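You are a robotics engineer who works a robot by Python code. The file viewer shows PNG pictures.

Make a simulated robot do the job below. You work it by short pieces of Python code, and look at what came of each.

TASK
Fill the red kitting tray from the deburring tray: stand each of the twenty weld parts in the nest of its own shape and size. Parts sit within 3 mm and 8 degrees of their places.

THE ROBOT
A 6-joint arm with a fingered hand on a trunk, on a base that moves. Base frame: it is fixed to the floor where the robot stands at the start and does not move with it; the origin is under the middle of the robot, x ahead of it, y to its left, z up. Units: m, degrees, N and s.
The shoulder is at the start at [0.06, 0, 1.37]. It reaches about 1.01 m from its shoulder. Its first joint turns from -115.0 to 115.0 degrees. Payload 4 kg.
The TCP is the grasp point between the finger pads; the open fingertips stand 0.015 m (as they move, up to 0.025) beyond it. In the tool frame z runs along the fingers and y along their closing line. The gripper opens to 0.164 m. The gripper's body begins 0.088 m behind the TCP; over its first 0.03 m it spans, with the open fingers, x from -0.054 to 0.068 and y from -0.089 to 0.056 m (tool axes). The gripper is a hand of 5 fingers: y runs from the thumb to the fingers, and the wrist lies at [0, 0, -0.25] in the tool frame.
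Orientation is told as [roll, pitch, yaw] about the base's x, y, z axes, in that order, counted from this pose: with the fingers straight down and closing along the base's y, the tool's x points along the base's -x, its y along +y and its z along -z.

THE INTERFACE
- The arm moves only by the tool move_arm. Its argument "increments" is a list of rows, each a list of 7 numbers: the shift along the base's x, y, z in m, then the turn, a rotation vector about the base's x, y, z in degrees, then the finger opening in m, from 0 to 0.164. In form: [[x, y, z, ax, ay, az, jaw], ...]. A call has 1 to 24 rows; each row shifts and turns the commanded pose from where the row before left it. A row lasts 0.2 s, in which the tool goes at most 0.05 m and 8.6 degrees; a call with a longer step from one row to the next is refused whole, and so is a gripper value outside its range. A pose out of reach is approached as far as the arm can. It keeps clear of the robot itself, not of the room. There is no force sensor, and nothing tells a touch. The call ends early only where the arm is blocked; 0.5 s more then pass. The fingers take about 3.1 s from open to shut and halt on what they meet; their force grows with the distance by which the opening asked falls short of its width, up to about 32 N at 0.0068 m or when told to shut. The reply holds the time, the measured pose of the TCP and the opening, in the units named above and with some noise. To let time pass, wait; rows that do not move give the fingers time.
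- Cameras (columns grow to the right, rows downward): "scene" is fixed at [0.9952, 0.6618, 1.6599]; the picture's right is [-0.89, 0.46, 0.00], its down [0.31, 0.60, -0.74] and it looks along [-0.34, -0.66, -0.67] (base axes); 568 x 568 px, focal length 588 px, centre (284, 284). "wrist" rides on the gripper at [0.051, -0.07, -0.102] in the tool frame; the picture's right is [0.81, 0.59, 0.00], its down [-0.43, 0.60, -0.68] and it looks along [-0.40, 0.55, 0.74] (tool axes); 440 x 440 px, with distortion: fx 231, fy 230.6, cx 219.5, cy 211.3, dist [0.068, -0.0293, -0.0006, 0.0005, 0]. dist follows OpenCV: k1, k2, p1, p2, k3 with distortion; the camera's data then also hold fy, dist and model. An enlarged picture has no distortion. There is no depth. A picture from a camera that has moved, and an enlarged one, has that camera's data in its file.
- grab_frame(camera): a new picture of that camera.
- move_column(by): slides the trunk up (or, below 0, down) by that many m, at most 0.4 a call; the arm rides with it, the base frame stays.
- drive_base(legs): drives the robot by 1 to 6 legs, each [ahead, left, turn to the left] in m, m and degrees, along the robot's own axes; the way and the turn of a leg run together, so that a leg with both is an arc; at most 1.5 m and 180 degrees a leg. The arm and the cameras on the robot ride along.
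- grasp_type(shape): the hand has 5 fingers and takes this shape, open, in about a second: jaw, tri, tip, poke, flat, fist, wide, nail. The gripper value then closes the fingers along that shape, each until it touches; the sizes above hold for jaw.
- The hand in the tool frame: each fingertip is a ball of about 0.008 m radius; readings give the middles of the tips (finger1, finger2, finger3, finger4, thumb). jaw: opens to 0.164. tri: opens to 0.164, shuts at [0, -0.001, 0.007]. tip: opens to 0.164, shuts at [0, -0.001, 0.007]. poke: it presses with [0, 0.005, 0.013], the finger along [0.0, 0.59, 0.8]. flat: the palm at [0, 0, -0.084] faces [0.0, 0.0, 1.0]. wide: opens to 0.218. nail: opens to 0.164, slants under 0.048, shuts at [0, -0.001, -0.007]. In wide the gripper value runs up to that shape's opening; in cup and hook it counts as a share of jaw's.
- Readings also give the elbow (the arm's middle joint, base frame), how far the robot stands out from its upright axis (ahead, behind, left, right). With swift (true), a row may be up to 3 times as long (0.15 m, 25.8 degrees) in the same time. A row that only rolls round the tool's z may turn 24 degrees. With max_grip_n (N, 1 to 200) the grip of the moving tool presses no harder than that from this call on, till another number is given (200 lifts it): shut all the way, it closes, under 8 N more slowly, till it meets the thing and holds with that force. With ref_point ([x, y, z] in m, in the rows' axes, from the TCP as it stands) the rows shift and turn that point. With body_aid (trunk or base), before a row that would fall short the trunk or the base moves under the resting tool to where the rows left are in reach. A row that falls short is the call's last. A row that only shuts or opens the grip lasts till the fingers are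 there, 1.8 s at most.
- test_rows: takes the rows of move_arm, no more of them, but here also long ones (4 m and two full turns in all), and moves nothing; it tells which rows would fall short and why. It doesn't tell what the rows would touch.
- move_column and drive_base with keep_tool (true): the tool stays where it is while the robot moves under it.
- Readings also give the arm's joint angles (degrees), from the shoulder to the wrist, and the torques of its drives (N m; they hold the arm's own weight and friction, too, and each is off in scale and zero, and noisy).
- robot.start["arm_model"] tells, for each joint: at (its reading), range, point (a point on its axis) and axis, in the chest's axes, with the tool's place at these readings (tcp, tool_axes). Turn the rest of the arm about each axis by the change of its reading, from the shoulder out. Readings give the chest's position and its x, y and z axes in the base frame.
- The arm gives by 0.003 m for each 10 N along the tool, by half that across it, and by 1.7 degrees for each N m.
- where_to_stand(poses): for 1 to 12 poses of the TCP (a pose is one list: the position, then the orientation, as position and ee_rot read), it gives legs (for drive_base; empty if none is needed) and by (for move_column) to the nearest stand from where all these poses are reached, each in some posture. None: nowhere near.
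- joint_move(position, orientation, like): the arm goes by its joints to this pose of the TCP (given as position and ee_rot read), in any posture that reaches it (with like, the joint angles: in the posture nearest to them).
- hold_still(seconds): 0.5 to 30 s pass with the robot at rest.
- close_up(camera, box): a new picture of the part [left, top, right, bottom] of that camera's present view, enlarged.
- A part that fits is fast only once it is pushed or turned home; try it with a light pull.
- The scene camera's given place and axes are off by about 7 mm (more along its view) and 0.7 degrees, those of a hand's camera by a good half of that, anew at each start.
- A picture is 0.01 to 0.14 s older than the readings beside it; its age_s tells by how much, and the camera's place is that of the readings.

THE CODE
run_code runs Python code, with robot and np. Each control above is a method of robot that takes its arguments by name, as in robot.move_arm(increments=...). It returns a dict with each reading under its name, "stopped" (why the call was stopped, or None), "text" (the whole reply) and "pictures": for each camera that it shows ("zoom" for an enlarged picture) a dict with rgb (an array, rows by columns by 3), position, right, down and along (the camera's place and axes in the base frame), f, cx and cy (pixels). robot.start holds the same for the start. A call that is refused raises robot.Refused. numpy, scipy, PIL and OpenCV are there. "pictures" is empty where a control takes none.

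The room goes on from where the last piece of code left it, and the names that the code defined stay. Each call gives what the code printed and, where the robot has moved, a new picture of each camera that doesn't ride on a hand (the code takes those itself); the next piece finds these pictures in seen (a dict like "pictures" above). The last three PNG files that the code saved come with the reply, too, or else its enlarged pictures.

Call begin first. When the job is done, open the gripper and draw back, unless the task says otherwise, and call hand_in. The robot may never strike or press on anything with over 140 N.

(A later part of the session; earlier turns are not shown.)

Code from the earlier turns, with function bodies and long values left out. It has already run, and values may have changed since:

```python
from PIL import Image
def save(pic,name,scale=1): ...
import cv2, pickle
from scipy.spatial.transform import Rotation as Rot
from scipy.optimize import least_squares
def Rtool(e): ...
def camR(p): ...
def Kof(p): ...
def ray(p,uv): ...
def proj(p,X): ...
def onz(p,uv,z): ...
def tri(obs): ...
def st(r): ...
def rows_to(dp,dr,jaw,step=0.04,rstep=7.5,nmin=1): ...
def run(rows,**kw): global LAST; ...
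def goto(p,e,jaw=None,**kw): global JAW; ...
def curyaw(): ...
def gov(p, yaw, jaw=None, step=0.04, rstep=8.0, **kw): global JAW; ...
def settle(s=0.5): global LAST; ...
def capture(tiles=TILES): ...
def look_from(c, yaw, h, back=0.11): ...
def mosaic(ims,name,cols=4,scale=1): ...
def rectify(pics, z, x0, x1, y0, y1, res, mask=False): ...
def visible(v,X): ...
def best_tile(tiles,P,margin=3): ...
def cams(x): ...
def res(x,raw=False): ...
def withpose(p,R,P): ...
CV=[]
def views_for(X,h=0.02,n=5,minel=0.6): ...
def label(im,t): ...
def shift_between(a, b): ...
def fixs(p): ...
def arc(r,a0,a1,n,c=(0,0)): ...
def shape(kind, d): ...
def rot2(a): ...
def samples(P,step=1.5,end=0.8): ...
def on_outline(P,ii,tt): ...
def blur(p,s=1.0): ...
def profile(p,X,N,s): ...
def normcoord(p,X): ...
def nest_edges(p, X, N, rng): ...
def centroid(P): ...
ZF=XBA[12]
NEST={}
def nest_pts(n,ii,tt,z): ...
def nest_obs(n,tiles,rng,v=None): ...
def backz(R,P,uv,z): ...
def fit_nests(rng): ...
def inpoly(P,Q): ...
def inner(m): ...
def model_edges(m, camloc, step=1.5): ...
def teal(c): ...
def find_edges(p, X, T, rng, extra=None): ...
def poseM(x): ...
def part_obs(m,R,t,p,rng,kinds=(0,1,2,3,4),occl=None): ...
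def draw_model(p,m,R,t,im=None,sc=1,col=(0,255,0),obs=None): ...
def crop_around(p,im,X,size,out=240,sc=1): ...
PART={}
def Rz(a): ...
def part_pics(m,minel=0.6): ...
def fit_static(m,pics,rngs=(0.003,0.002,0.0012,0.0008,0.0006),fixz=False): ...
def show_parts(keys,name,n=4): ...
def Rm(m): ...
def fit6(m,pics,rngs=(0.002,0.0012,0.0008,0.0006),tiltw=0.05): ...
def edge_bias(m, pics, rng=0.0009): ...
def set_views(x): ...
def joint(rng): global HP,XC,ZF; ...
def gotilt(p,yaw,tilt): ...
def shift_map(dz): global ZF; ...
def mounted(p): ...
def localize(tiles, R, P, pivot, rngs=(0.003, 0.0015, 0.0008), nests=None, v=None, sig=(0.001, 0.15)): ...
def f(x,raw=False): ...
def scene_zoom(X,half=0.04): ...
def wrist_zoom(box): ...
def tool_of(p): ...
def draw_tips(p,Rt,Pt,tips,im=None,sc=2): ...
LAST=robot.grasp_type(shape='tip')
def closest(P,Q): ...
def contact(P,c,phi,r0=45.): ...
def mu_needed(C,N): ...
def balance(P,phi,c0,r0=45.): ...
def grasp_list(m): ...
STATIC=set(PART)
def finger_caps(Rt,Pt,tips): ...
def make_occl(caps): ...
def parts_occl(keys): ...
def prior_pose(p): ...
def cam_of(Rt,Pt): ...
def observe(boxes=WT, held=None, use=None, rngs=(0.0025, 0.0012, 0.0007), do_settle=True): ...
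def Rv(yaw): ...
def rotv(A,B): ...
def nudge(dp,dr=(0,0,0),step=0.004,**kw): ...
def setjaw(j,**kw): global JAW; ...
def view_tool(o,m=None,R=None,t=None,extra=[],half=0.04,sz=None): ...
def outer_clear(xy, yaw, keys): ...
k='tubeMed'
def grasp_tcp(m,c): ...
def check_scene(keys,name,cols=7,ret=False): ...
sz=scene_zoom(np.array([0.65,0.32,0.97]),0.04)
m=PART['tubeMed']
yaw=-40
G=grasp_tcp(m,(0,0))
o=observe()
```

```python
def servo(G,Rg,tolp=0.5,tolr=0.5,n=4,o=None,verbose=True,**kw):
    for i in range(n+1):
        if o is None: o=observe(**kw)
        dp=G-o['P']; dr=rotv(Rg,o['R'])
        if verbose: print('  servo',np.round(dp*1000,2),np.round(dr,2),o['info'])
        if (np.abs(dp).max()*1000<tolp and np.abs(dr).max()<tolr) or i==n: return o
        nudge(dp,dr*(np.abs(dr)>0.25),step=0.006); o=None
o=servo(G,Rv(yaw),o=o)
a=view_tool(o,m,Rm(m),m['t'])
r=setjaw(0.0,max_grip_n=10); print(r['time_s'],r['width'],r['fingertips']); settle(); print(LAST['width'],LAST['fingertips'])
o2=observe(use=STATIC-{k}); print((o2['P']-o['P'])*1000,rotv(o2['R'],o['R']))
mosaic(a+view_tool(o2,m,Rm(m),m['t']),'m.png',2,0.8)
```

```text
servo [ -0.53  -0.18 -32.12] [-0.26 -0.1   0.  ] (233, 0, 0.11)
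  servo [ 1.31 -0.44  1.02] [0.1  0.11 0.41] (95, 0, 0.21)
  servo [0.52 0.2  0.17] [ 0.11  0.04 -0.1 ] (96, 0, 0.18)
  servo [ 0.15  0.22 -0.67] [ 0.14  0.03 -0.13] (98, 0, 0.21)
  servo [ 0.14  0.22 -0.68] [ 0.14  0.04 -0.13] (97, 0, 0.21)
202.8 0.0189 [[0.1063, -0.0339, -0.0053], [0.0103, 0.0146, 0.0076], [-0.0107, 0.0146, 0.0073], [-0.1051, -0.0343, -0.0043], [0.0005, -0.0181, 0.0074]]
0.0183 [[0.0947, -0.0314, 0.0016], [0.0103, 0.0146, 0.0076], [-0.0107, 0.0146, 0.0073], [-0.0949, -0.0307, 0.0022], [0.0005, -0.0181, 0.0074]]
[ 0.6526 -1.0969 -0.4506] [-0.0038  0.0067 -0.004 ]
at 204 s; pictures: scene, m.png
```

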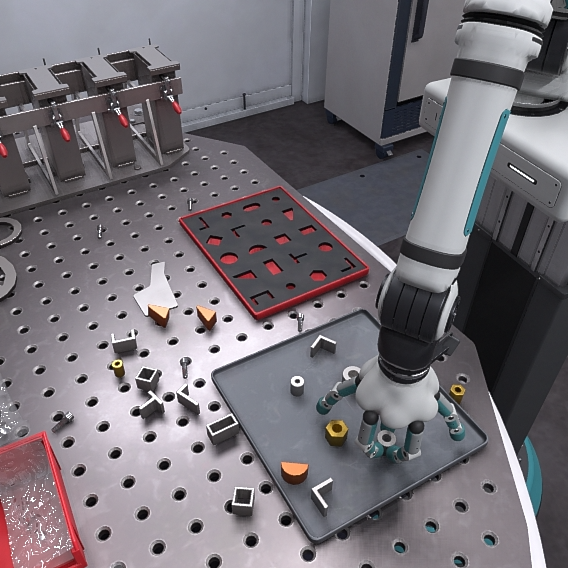

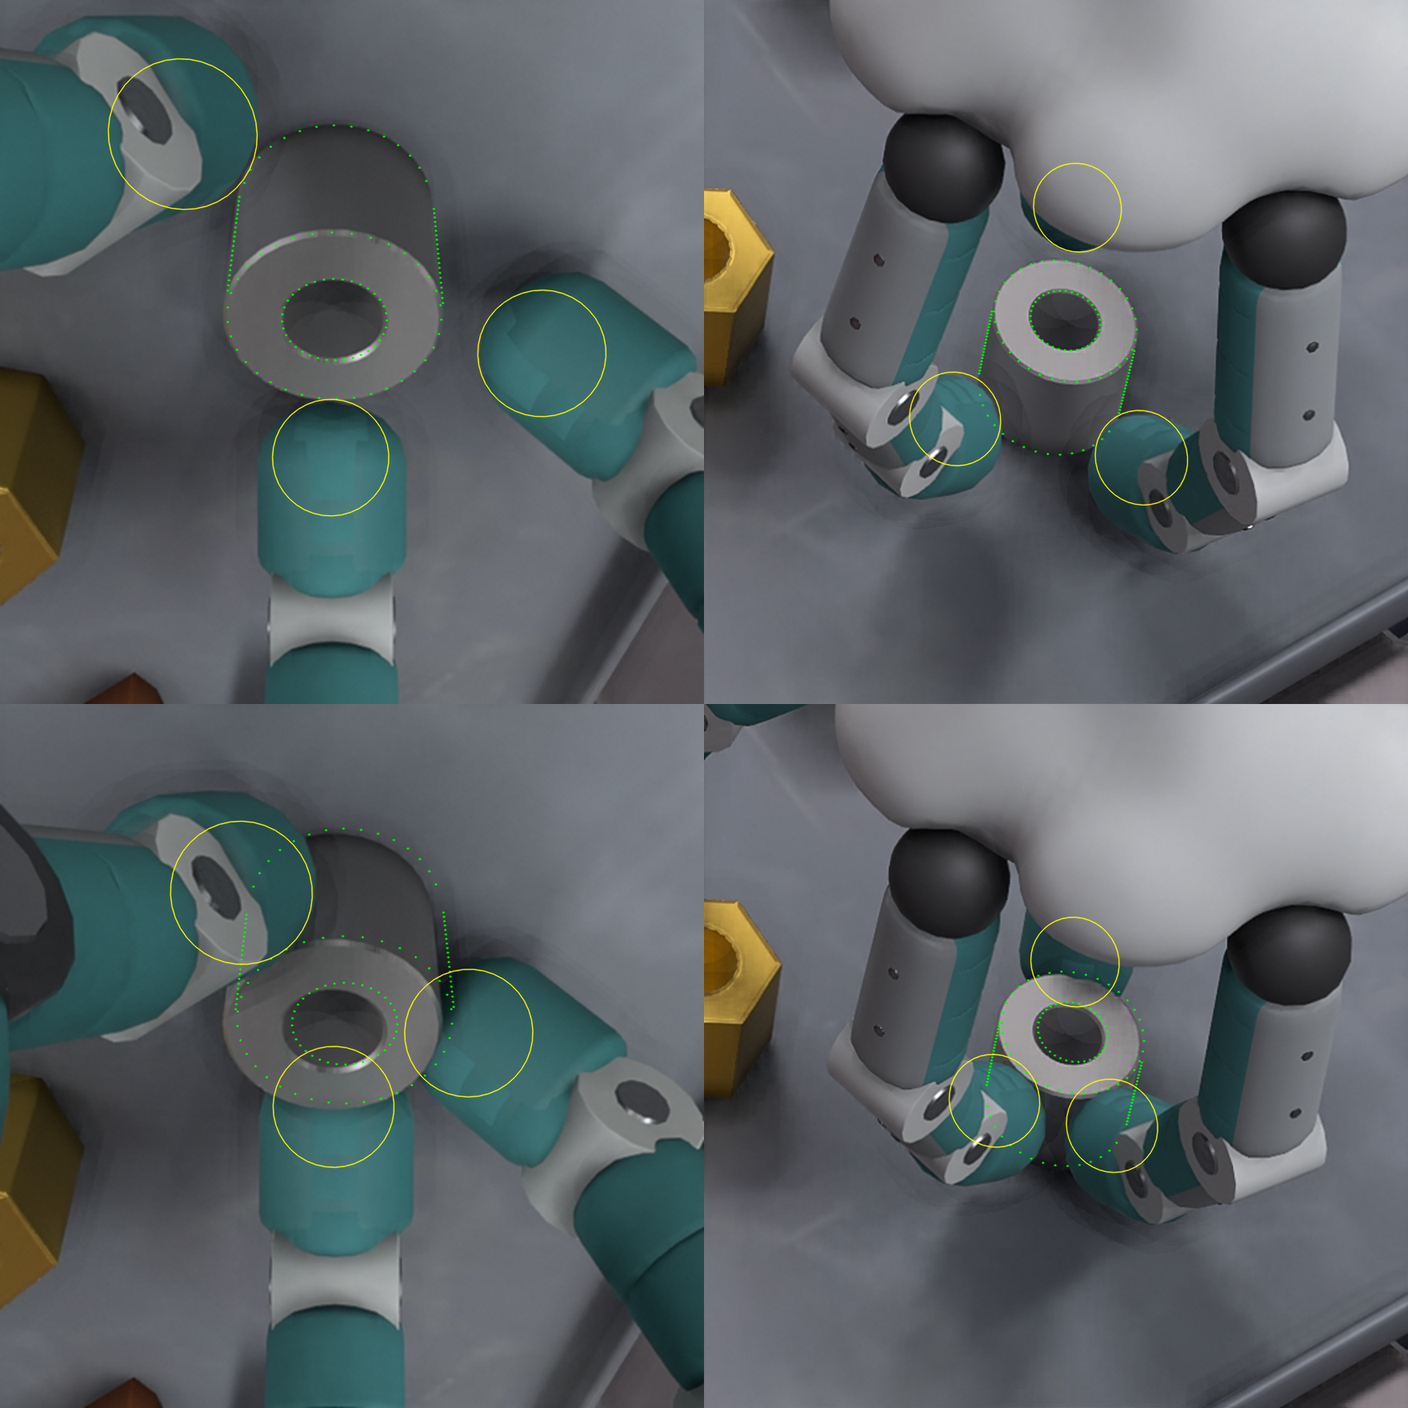

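```python
HELD=dict(k=k,R=o['R'].T@Rm(m),t=o['R'].T@(m['t']-o['P'])); STATIC.discard(k)
def fit_held(o,sz=None,rngs=(0.0025,0.0015,0.0008,0.0005),tiltsig=4.,kinds=(0,1,2,3,4),extra_occl=None):
    m=PART[HELD['k']]; R0_=o['R']@HELD['R']; t0=o['P']+o['R']@HELD['t']; x=np.zeros(6)
    def pose(x): return Rot.from_rotvec(x[3:],degrees=True).as_matrix()@R0_,t0+x[:3]/1000
    pics=[o['tiles'][0]]+([sz] if sz is not None else [])
    oc=o['occl'] if extra_occl is None else (lambda p,X:o['occl'](p,X)|extra_occl(p,X))
    for rng in rngs:
        R,t=pose(x); O=[part_obs(m,R,t,p,rng if i==0 else max(rng,0.0008),kinds,oc) for i,p in enumerate(pics)]
        X=np.concatenate([q['X'] for q in O]);Y=np.concatenate([q['Y'] for q in O]);N=np.concatenate([q['N'] for q in O]); W=np.concatenate([np.full(len(q['X']),0.6) for i,q in enumerate(O)])
        def ee(x): R,t=pose(x); return ((X@R.T+(t-Y)*1000)*N).sum(1)
        def f(x):
            e=ee(x)/max(rng*300,0.2); return np.r_[e/np.sqrt(np.sqrt(1+e*e))*W,x[:3]/2,x[3:5]/tiltsig,x[5]/(0.01 if m['kind']=='circ' else 5)]
        s=least_squares(f,x); x=s.x
    R,t=pose(x); cov=np.linalg.inv(s.jac.T@s.jac)
    return dict(R=R,t=t,x=x,sd=np.sqrt(np.diag(cov)),n=[np.bincount(q['K'].astype(int),minlength=5).tolist() for q in O],med=round(float(np.median(np.abs(ee(x)))),2))
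def keep(o,h): HELD['R']=o['R'].T@h['R']; HELD['t']=o['R'].T@(h['t']-o['P'])
def tilt_of(R): return np.degrees([-R[1,2],R[0,2]])
nudge([0,0,0.012],step=0.004); nudge([0,0,0.04],step=0.012)
o=observe(held=k); h=fit_held(o); print(LAST['width'],o['tips'].tolist()); print(np.round(h['x'],2),np.round(h['sd'],2),h['n'],h['med'],tilt_of(h['R']))
a=view_tool(o,m,h['R'],h['t'])
r=setjaw(0.011); settle(1.0); print(LAST['width'],LAST['fingertips'])
o=observe(held=k); h=fit_held(o); print(np.round(h['x'],2),np.round(h['sd'],2),h['n'],h['med'],tilt_of(h['R']))
mosaic(a+view_tool(o,m,h['R'],h['t']),'m.png',2,0.8)
```

```text
0.018 [[0.0889, -0.0294, 0.0046], [0.0103, 0.0146, 0.0076], [-0.0107, 0.0144, 0.0065], [-0.0897, -0.0291, 0.0049], [-0.0006, -0.0167, 0.007]]
[ 0.69  0.51 -0.39 -1.63 -0.42 -0.  ] [0.5  0.13 0.64 0.57 0.65 0.01] [[14, 36, 9, 7, 0]] 0.1 [-1.6589 -0.3867]
0.018 [[0.0889, -0.0294, 0.0046], [0.0103, 0.0146, 0.0076], [-0.0107, 0.0144, 0.0065], [-0.0897, -0.0291, 0.0049], [-0.0006, -0.0167, 0.007]]
[ 0.68  0.5  -0.37 -1.63 -0.42 -0.  ] [0.5  0.13 0.64 0.57 0.65 0.01] [[14, 36, 9, 7, 0]] 0.1 [-1.654  -0.3885]
at 209 s; pictures: scene, m.png
```

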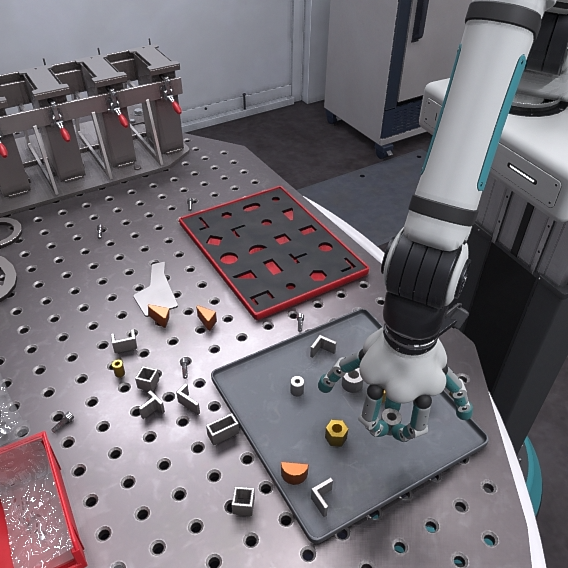

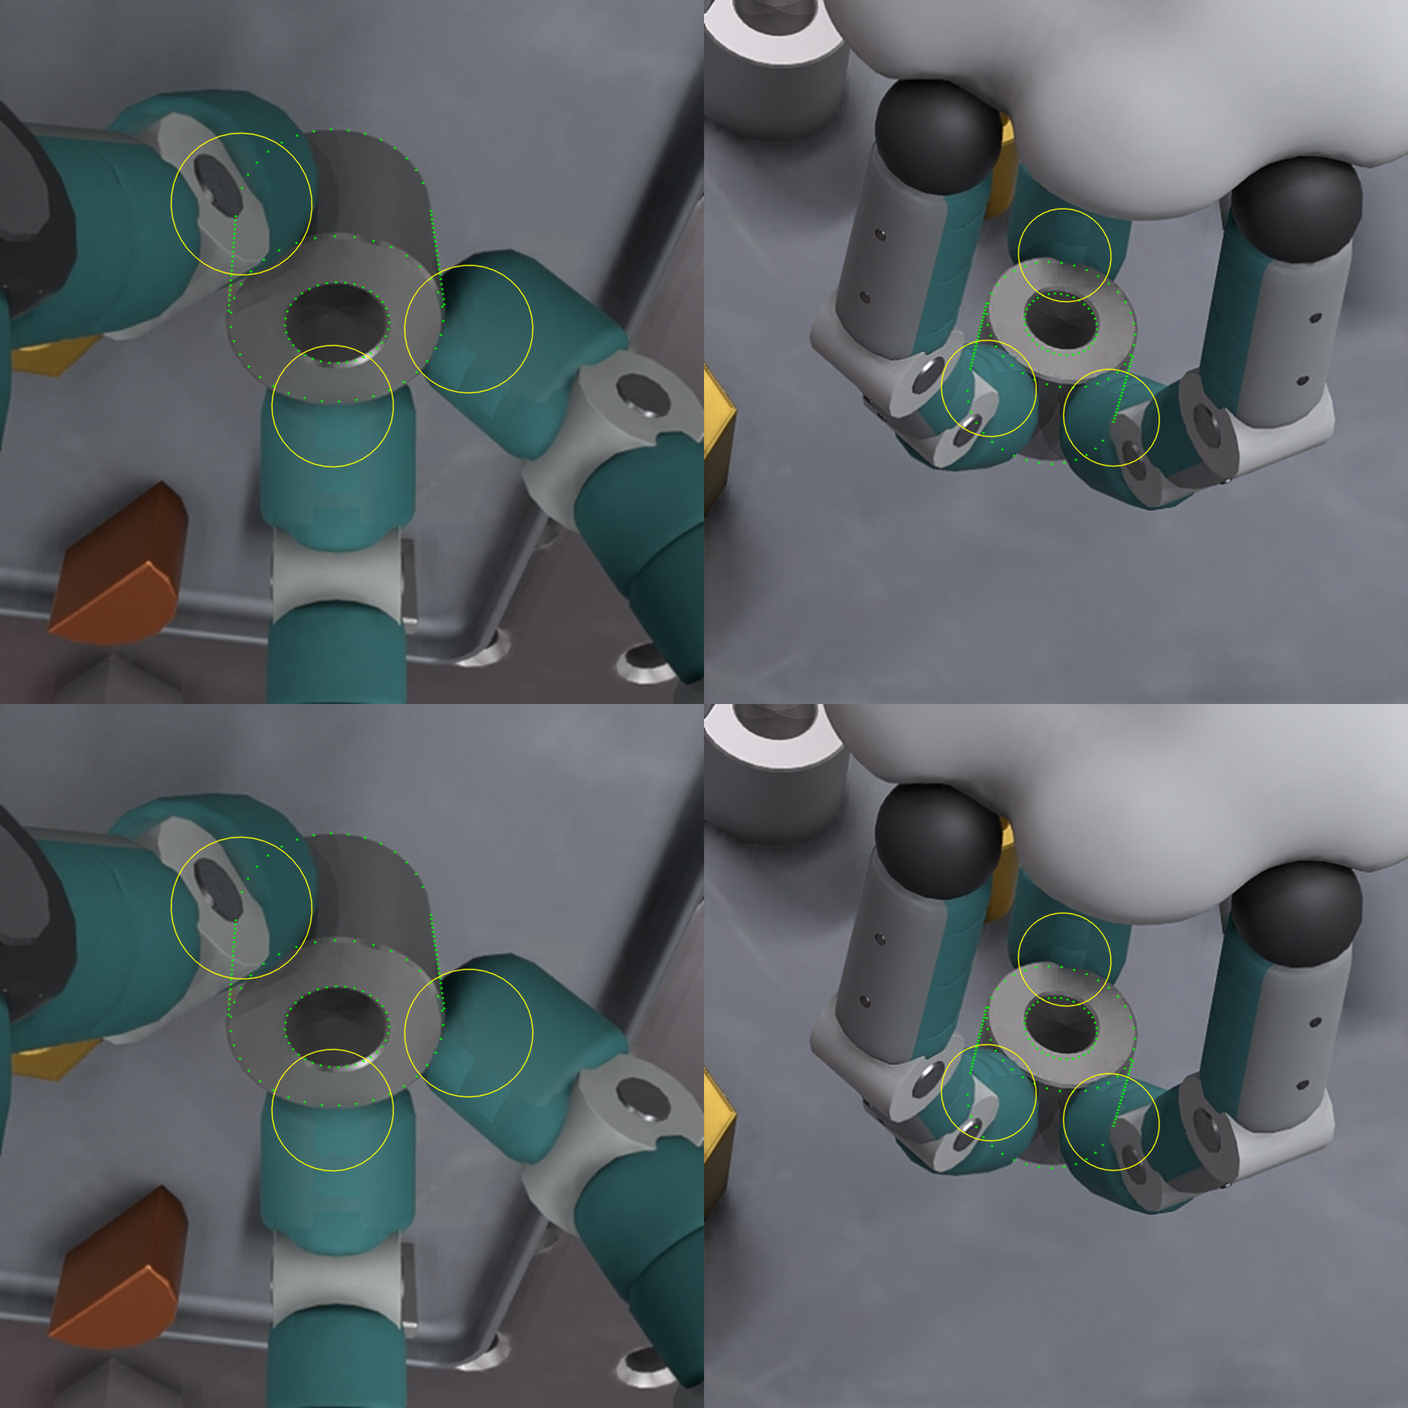

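```python
keep(o,h); n=NEST['nCircMed']; yaw=-105
def tool_for(Rp,tp): Rt=Rp@HELD['R'].T; return Rt,tp-Rt@HELD['t']
tp=np.r_[n['xy'],ZF+0.024+0.012]
gov([LAST['position'][0],LAST['position'][1],1.07],curyaw(),step=0.02)
gov([*n['xy'],1.07],yaw,step=0.035); gov(tp+[0,0,0.0015],yaw,step=0.012)
o=observe(held=k); sz=scene_zoom(o['P']-[0,0,0.012],0.04); h=fit_held(o,sz); h1=fit_held(o)
print(o['x'],o['info'],LAST['width'],o['tips'].tolist())
for q in(h,h1): print(np.round(q['x'],2),np.round(q['sd'],2),q['n'],q['med'],tilt_of(q['R']),((q['t']-q['R'][:,2]*0.024)-[*n['xy'],ZF])*1000)
mosaic(view_tool(o,m,h['R'],h['t'],[n],sz=sz),'m.png',2)
mosaic([t['rgb'] for t in o['tiles']],'a.png',3)
```

```text
[-0.8683 -0.1978  0.2886 -0.0398  0.0169  0.0147] (0, 170, 0.03) 0.0178 [[0.0889, -0.0294, 0.0046], [0.0108, 0.0138, 0.0072], [-0.01, 0.0147, 0.0068], [-0.0897, -0.0291, 0.0049], [-0.0006, -0.0167, 0.007]]
[-0.86 -0.31  0.7   1.3  -1.19  0.  ] [0.08 0.1  0.12 0.33 0.43 0.01] [[13, 36, 9, 6, 0], [17, 28, 13, 6, 0]] 0.11 [0.4367 0.3128] [ 1.7785 -1.9485  9.7144]
[-0.58 -0.66 -0.08  1.49 -1.41 -0.  ] [0.33 0.39 0.65 0.49 0.67 0.01] [[13, 36, 9, 6, 0]] 0.12 [0.6302 0.0945] [ 2.1526 -2.2225  8.9412]
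at 216 s; pictures: scene, m.png, a.png
```

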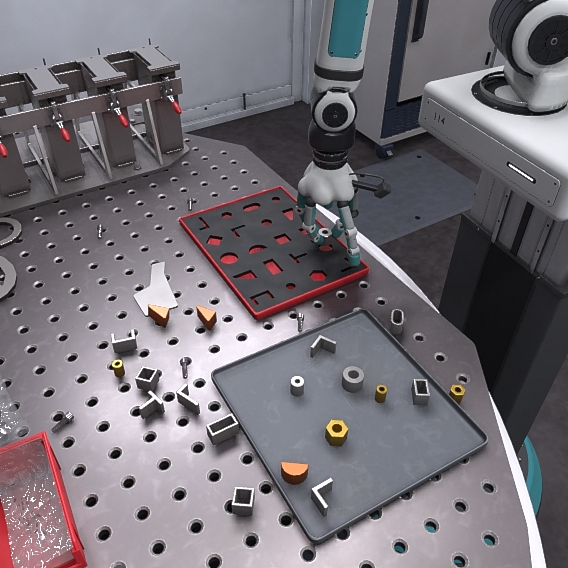

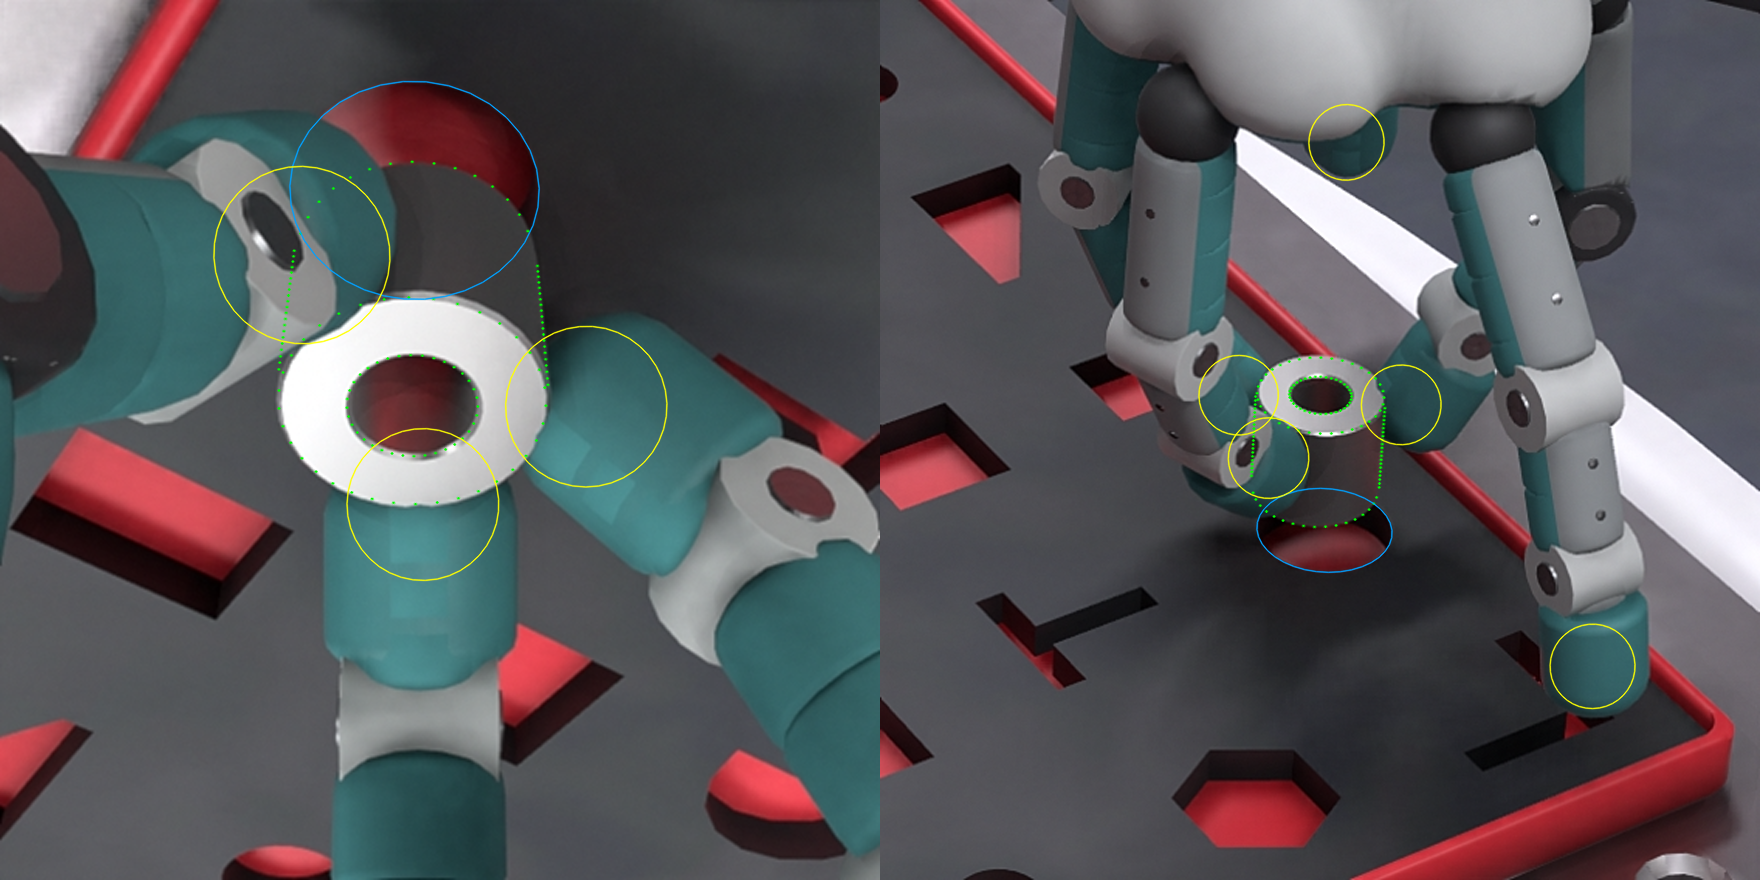

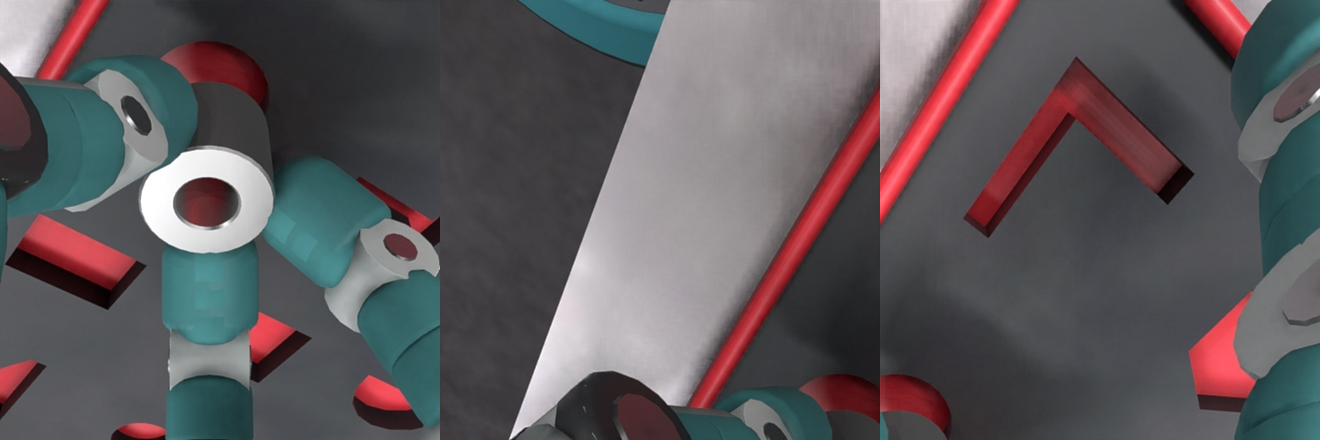

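```python
def measure(n,aim):
    k=HELD['k']; m=PART[k]
    o=observe(held=k); sz=scene_zoom(o['P']-[0,0,0.012],0.04)
    near=[q for q in STATIC if np.linalg.norm(PART[q]['t']-o['P'])<0.1]
    h=fit_held(o,sz,extra_occl=occl_extra(n,near,o['P']))
    b=h['t']-h['R'][:,2]*0.024
    Rg=Rz(aim) if m['kind']!='circ' else Rz(np.degrees(np.arctan2(h['R'][1,0],h['R'][0,0])))
    P=shape(m['kind'],m['d']); V=np.c_[P,np.full(len(P),-24.)]/1000
    E=((V@h['R'].T+h['t'])-(V@Rg.T+[*n['xy'],ZF+0.024]))*1000
    h.update(o=o,sz=sz,b=b,err=np.linalg.norm(E[:,:2],axis=1).max(),low=E[:,2].min(),high=E[:,2].max(),dr=rotv(Rg,h['R']),db=np.r_[n['xy'],ZF]-b)
    return h
def occl_extra(n,near,P):
    po=parts_occl(near); Pn=shape(n['kind'],n['d'])
    def oc(p,X):
        D=p['position']-X; t=(ZF-X[:,2])/D[:,2]; Q=((X+D*t[:,None])[:,:2]-n['xy'])@rot2(n['a'])*1000
        return po(p,X)|((t>0)&(~inpoly(Pn,Q)|(closest(Pn,Q)[0]<0.8)))
    return oc
def rep(h,tag=''): print(f"  {tag} off {np.round(-h['db']*1000,2)} rot {np.round(-h['dr'],2)} err {h['err']:.2f} low {h['low']:.2f} slip {np.round(h['x'],1)} sd {np.round(h['sd'],1)} n {[sum(q) for q in h['n']]} med {h['med']} loc {h['o']['info']}")
def correct(h,height,rot=True,gain=1.0):
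    o=h['o']; dr=h['dr']*(np.abs(h['dr'])>np.array([0.7,0.7,0.35])) if rot else np.zeros(3)
    dR=Rot.from_rotvec(dr,degrees=True).as_matrix()
    db=h['db']*[gain,gain,1]+[0,0,height]
    dp=(h['b']+db+dR@(o['P']-h['b']))-o['P']
    nudge(dp,dr,step=0.003)
def align(n,aim,height,tol=0.35,nmax=6,h=None):
    for i in range(nmax+1):
        if h is None: h=measure(n,aim)
        rep(h,'align'); keep(h['o'],h)
        if (h['err']<tol and abs(h['db'][2]+height)<0.0012 and np.abs(h['dr'][:2]).max()<1.3) or i==nmax: return h
        correct(h,height); h=None
h=align(n,0,0.0025)
if h['err']<0.5:
    correct(h,-0.0015,rot=False); h=measure(n,0); rep(h,'in')
mosaic(view_tool(h['o'],m,h['R'],h['t'],[n],sz=h['sz']),'m.png',2)
```

```text
align off [ 1.73 -1.92  9.71] rot [0.45 0.36 0.  ] err 2.58 low 9.58 slip [-0.9 -0.3  0.7  1.3 -1.2  0. ] sd [0.1 0.1 0.1 0.3 0.4 0. ] n [64, 63] med 0.11 loc (0, 171, 0.03)
  align off [ 0.29 -0.01  2.69] rot [0.46 0.43 0.  ] err 0.29 low 2.55 slip [-0.  0.  0.  0.  0.  0.] sd [0.1 0.1 0.1 0.3 0.5 0. ] n [66, 61] med 0.12 loc (0, 141, 0.02)
  in off [ 0.57 -0.05 -2.72] rot [ 0.87  0.23 -0.  ] err 0.57 low -2.93 slip [-0.1 -0.  -0.1  0.4 -0.2 -0. ] sd [0.1 0.1 0.2 0.5 0.5 0. ] n [57, 55] med 0.2 loc (0, 135, 0.03)
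at 219 s; pictures: scene, m.png
```

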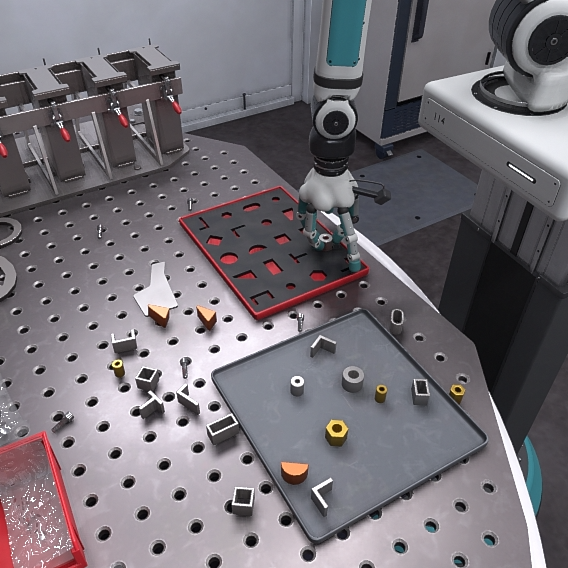

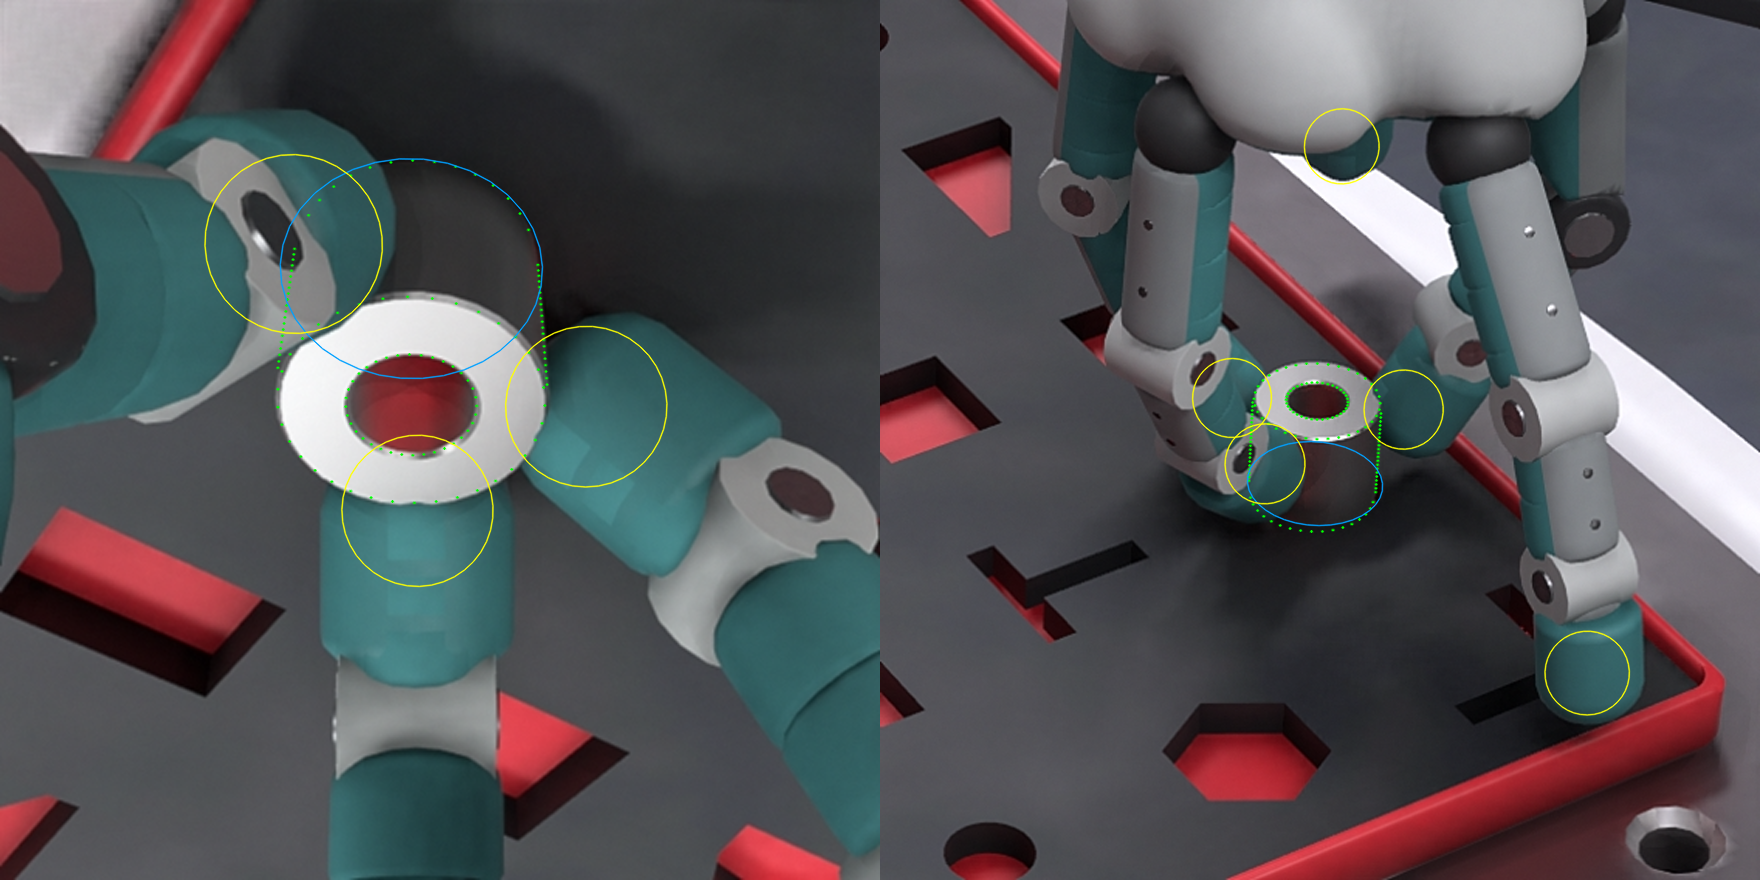

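```python
correct(h,-0.0062,rot=False); h=measure(n,0); rep(h,'deep')
r=setjaw(0.036); settle(); print(LAST['width'],LAST['fingertips'])
nudge([0,0,0.016],step=0.004); nudge([0,0,0.03],step=0.012)
m.update(t=np.r_[n['xy'],ZF+0.016],tilt=np.zeros(2)); n['full']=k
o=observe(); sz=scene_zoom(m['t']-[0,0,0.008],0.04)
def fit_seated(m,pics,oc,n,rngs=(0.002,0.0012,0.0007,0.0005)):
    for rng in rngs:
        O=[part_obs(m,Rm(m),m['t'],p,max(rng,0.0006),(0,1,3),oc) for p in pics]
        X=np.concatenate([o['X'] for o in O]);Y=np.concatenate([o['Y'] for o in O]);N=np.concatenate([o['N'] for o in O])
        def f(x): return np.r_[((X@poseM(x).T+x[:3]-Y*1000)*N).sum(1),(x[5]-m['a'])*(100 if m['kind']=='circ' else 0.01),x[3:5]*0.1]
        s=least_squares(f,np.r_[m['t']*1000,m['tilt']+1e-6,m['a']],loss='cauchy',f_scale=rng*300); m['t']=s.x[:3]/1000;m['a']=s.x[5];m['tilt']=s.x[3:5]
    return [len(o['X']) for o in O],round(float(np.median(np.abs(s.fun))),2)
ex=occl_extra(n,[],None); q=fit_seated(m,[o['tiles'][0],sz],lambda p,X:o['occl'](p,X)|ex(p,X),n); print(q,(m['t']-[*n['xy'],ZF])*1000,m['tilt'])
mosaic(view_tool(o,m,Rm(m),m['t'],[n],sz=sz),'m.png',2)
```

```text
deep off [ 0.28  0.28 -5.74] rot [0.1  0.21 0.  ] err 0.39 low -5.79 slip [-0.2  0.1  0.2 -0.4 -0.2  0. ] sd [0.1 0.1 0.1 0.5 0.6 0. ] n [54, 54] med 0.13 loc (0, 129, 0.03)
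0.035 [[0.1129, -0.0352, -0.0113], [0.0156, 0.0216, 0.0064], [-0.0148, 0.0211, 0.0064], [-0.1094, -0.0361, -0.0083], [-0.0002, -0.0262, 0.0075]]
([79, 93], 0.07) [ 0.2308  0.2369 16.2372] [ 0.0707 -0.1756]
at 225 s; pictures: scene, m.png
```

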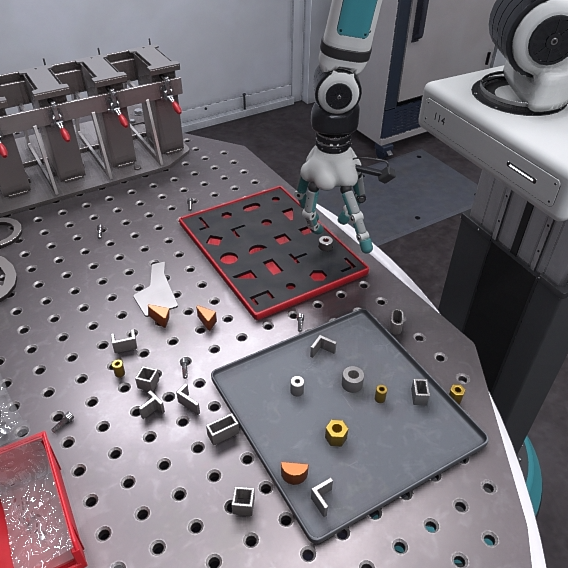

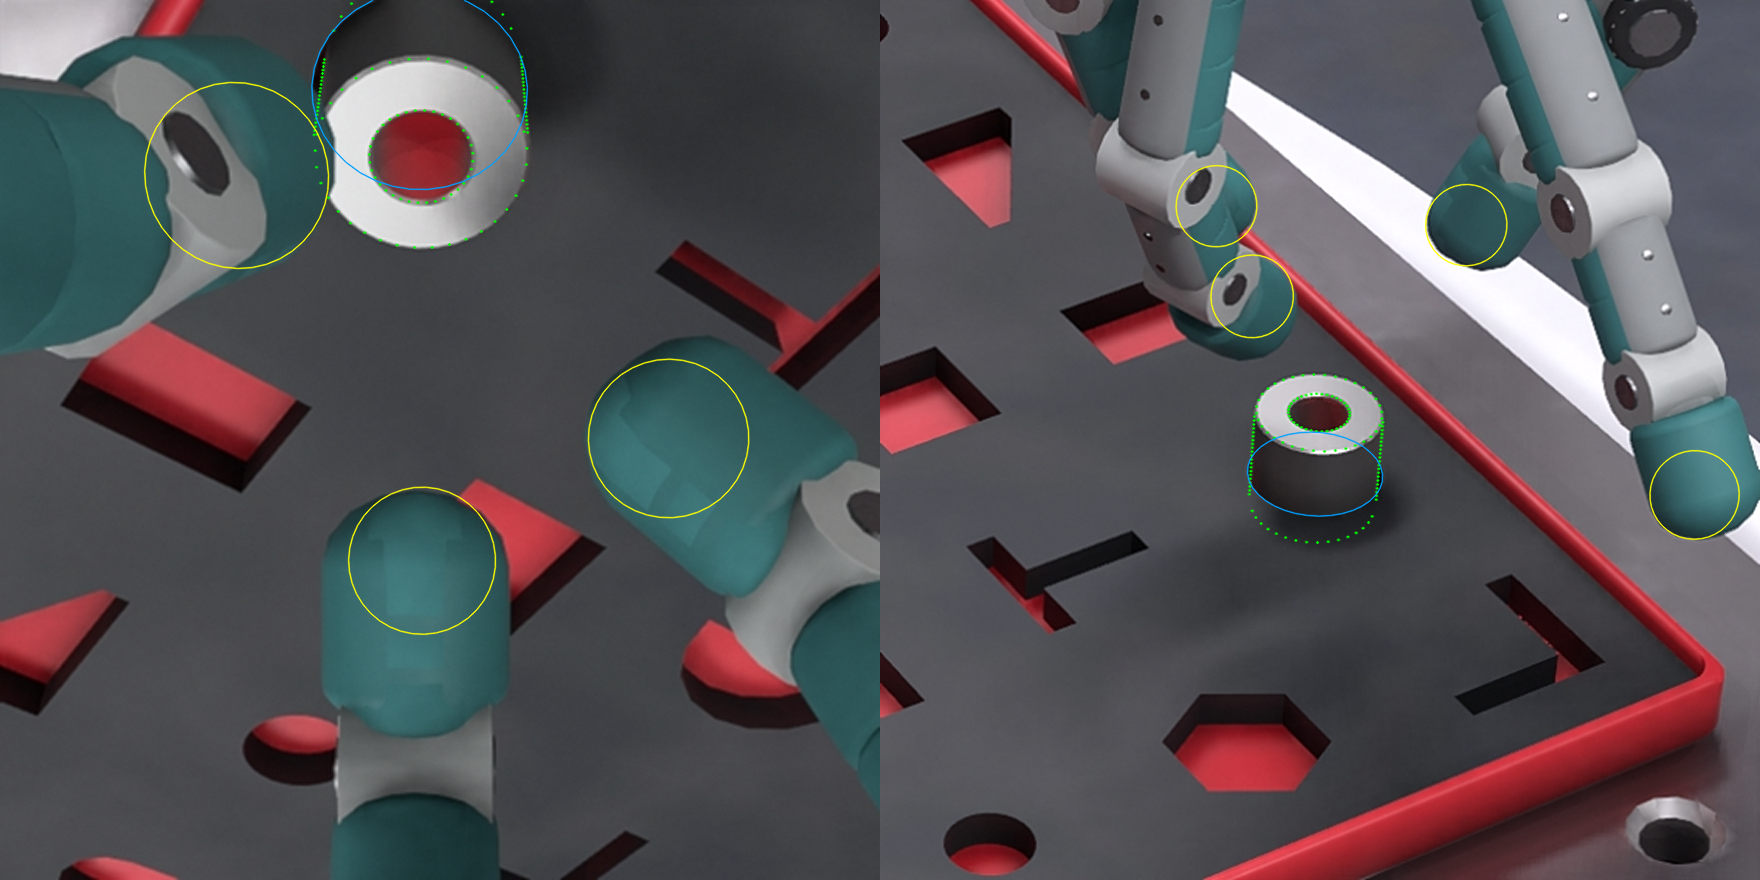

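```python
STATIC.add(k); DONE={k:'nCircMed'}
gov([0.60,-0.10,1.10],-105)
def grid(im,x0,y1,res,step=0.05):
    im=np.ascontiguousarray(im); H,W=im.shape[:2]
    for x in np.arange(np.ceil(x0/step)*step,x0+W*res,step): u=int((x-x0)/res); cv2.line(im,(u,0),(u,H),(0,255,255),1); cv2.putText(im,f'{x:.2f}',(u+2,12),0,0.4,(255,255,0))
    for y in np.arange(np.floor(y1/step)*step,y1-H*res,-step): v=int((y1-y)/res); cv2.line(im,(0,v),(W,v),(0,255,255),1); cv2.putText(im,f'{y:.2f}',(2,v-2),0,0.4,(255,255,0))
    return im
a=grid(rectify(CV[-1]['tiles']+[CV[-1]['raw']],0.961,0.45,1.15,-0.15,0.45,0.0005),0.45,0.45,0.0005); Image.fromarray(a).save('a.png')
mosaic([grid(rectify(CV[i]['tiles'],0.961,0.49,0.59,0.07,0.33,0.0004),0.49,0.33,0.0004,0.02) for i in (10,11,12,13,21)],'b.png',5)
for i in (6,7,15): print(i,CV[i]['raw']['position'])
print(tri([(CV[-1]['raw'],np.array([44.,433])),(CV[6]['raw'],np.array([232.,247]))]))
```

```text
6 [0.7737 0.0551 1.2058]
7 [ 0.9067 -0.0278  1.2035]
15 [0.7588 0.2947 1.186 ]
(array([1.0575, 0.1357, 0.9799]), [array([11.7,  6.4]), array([-7.7,  7.9])])
at 226 s; pictures: scene, a.png, b.png
```

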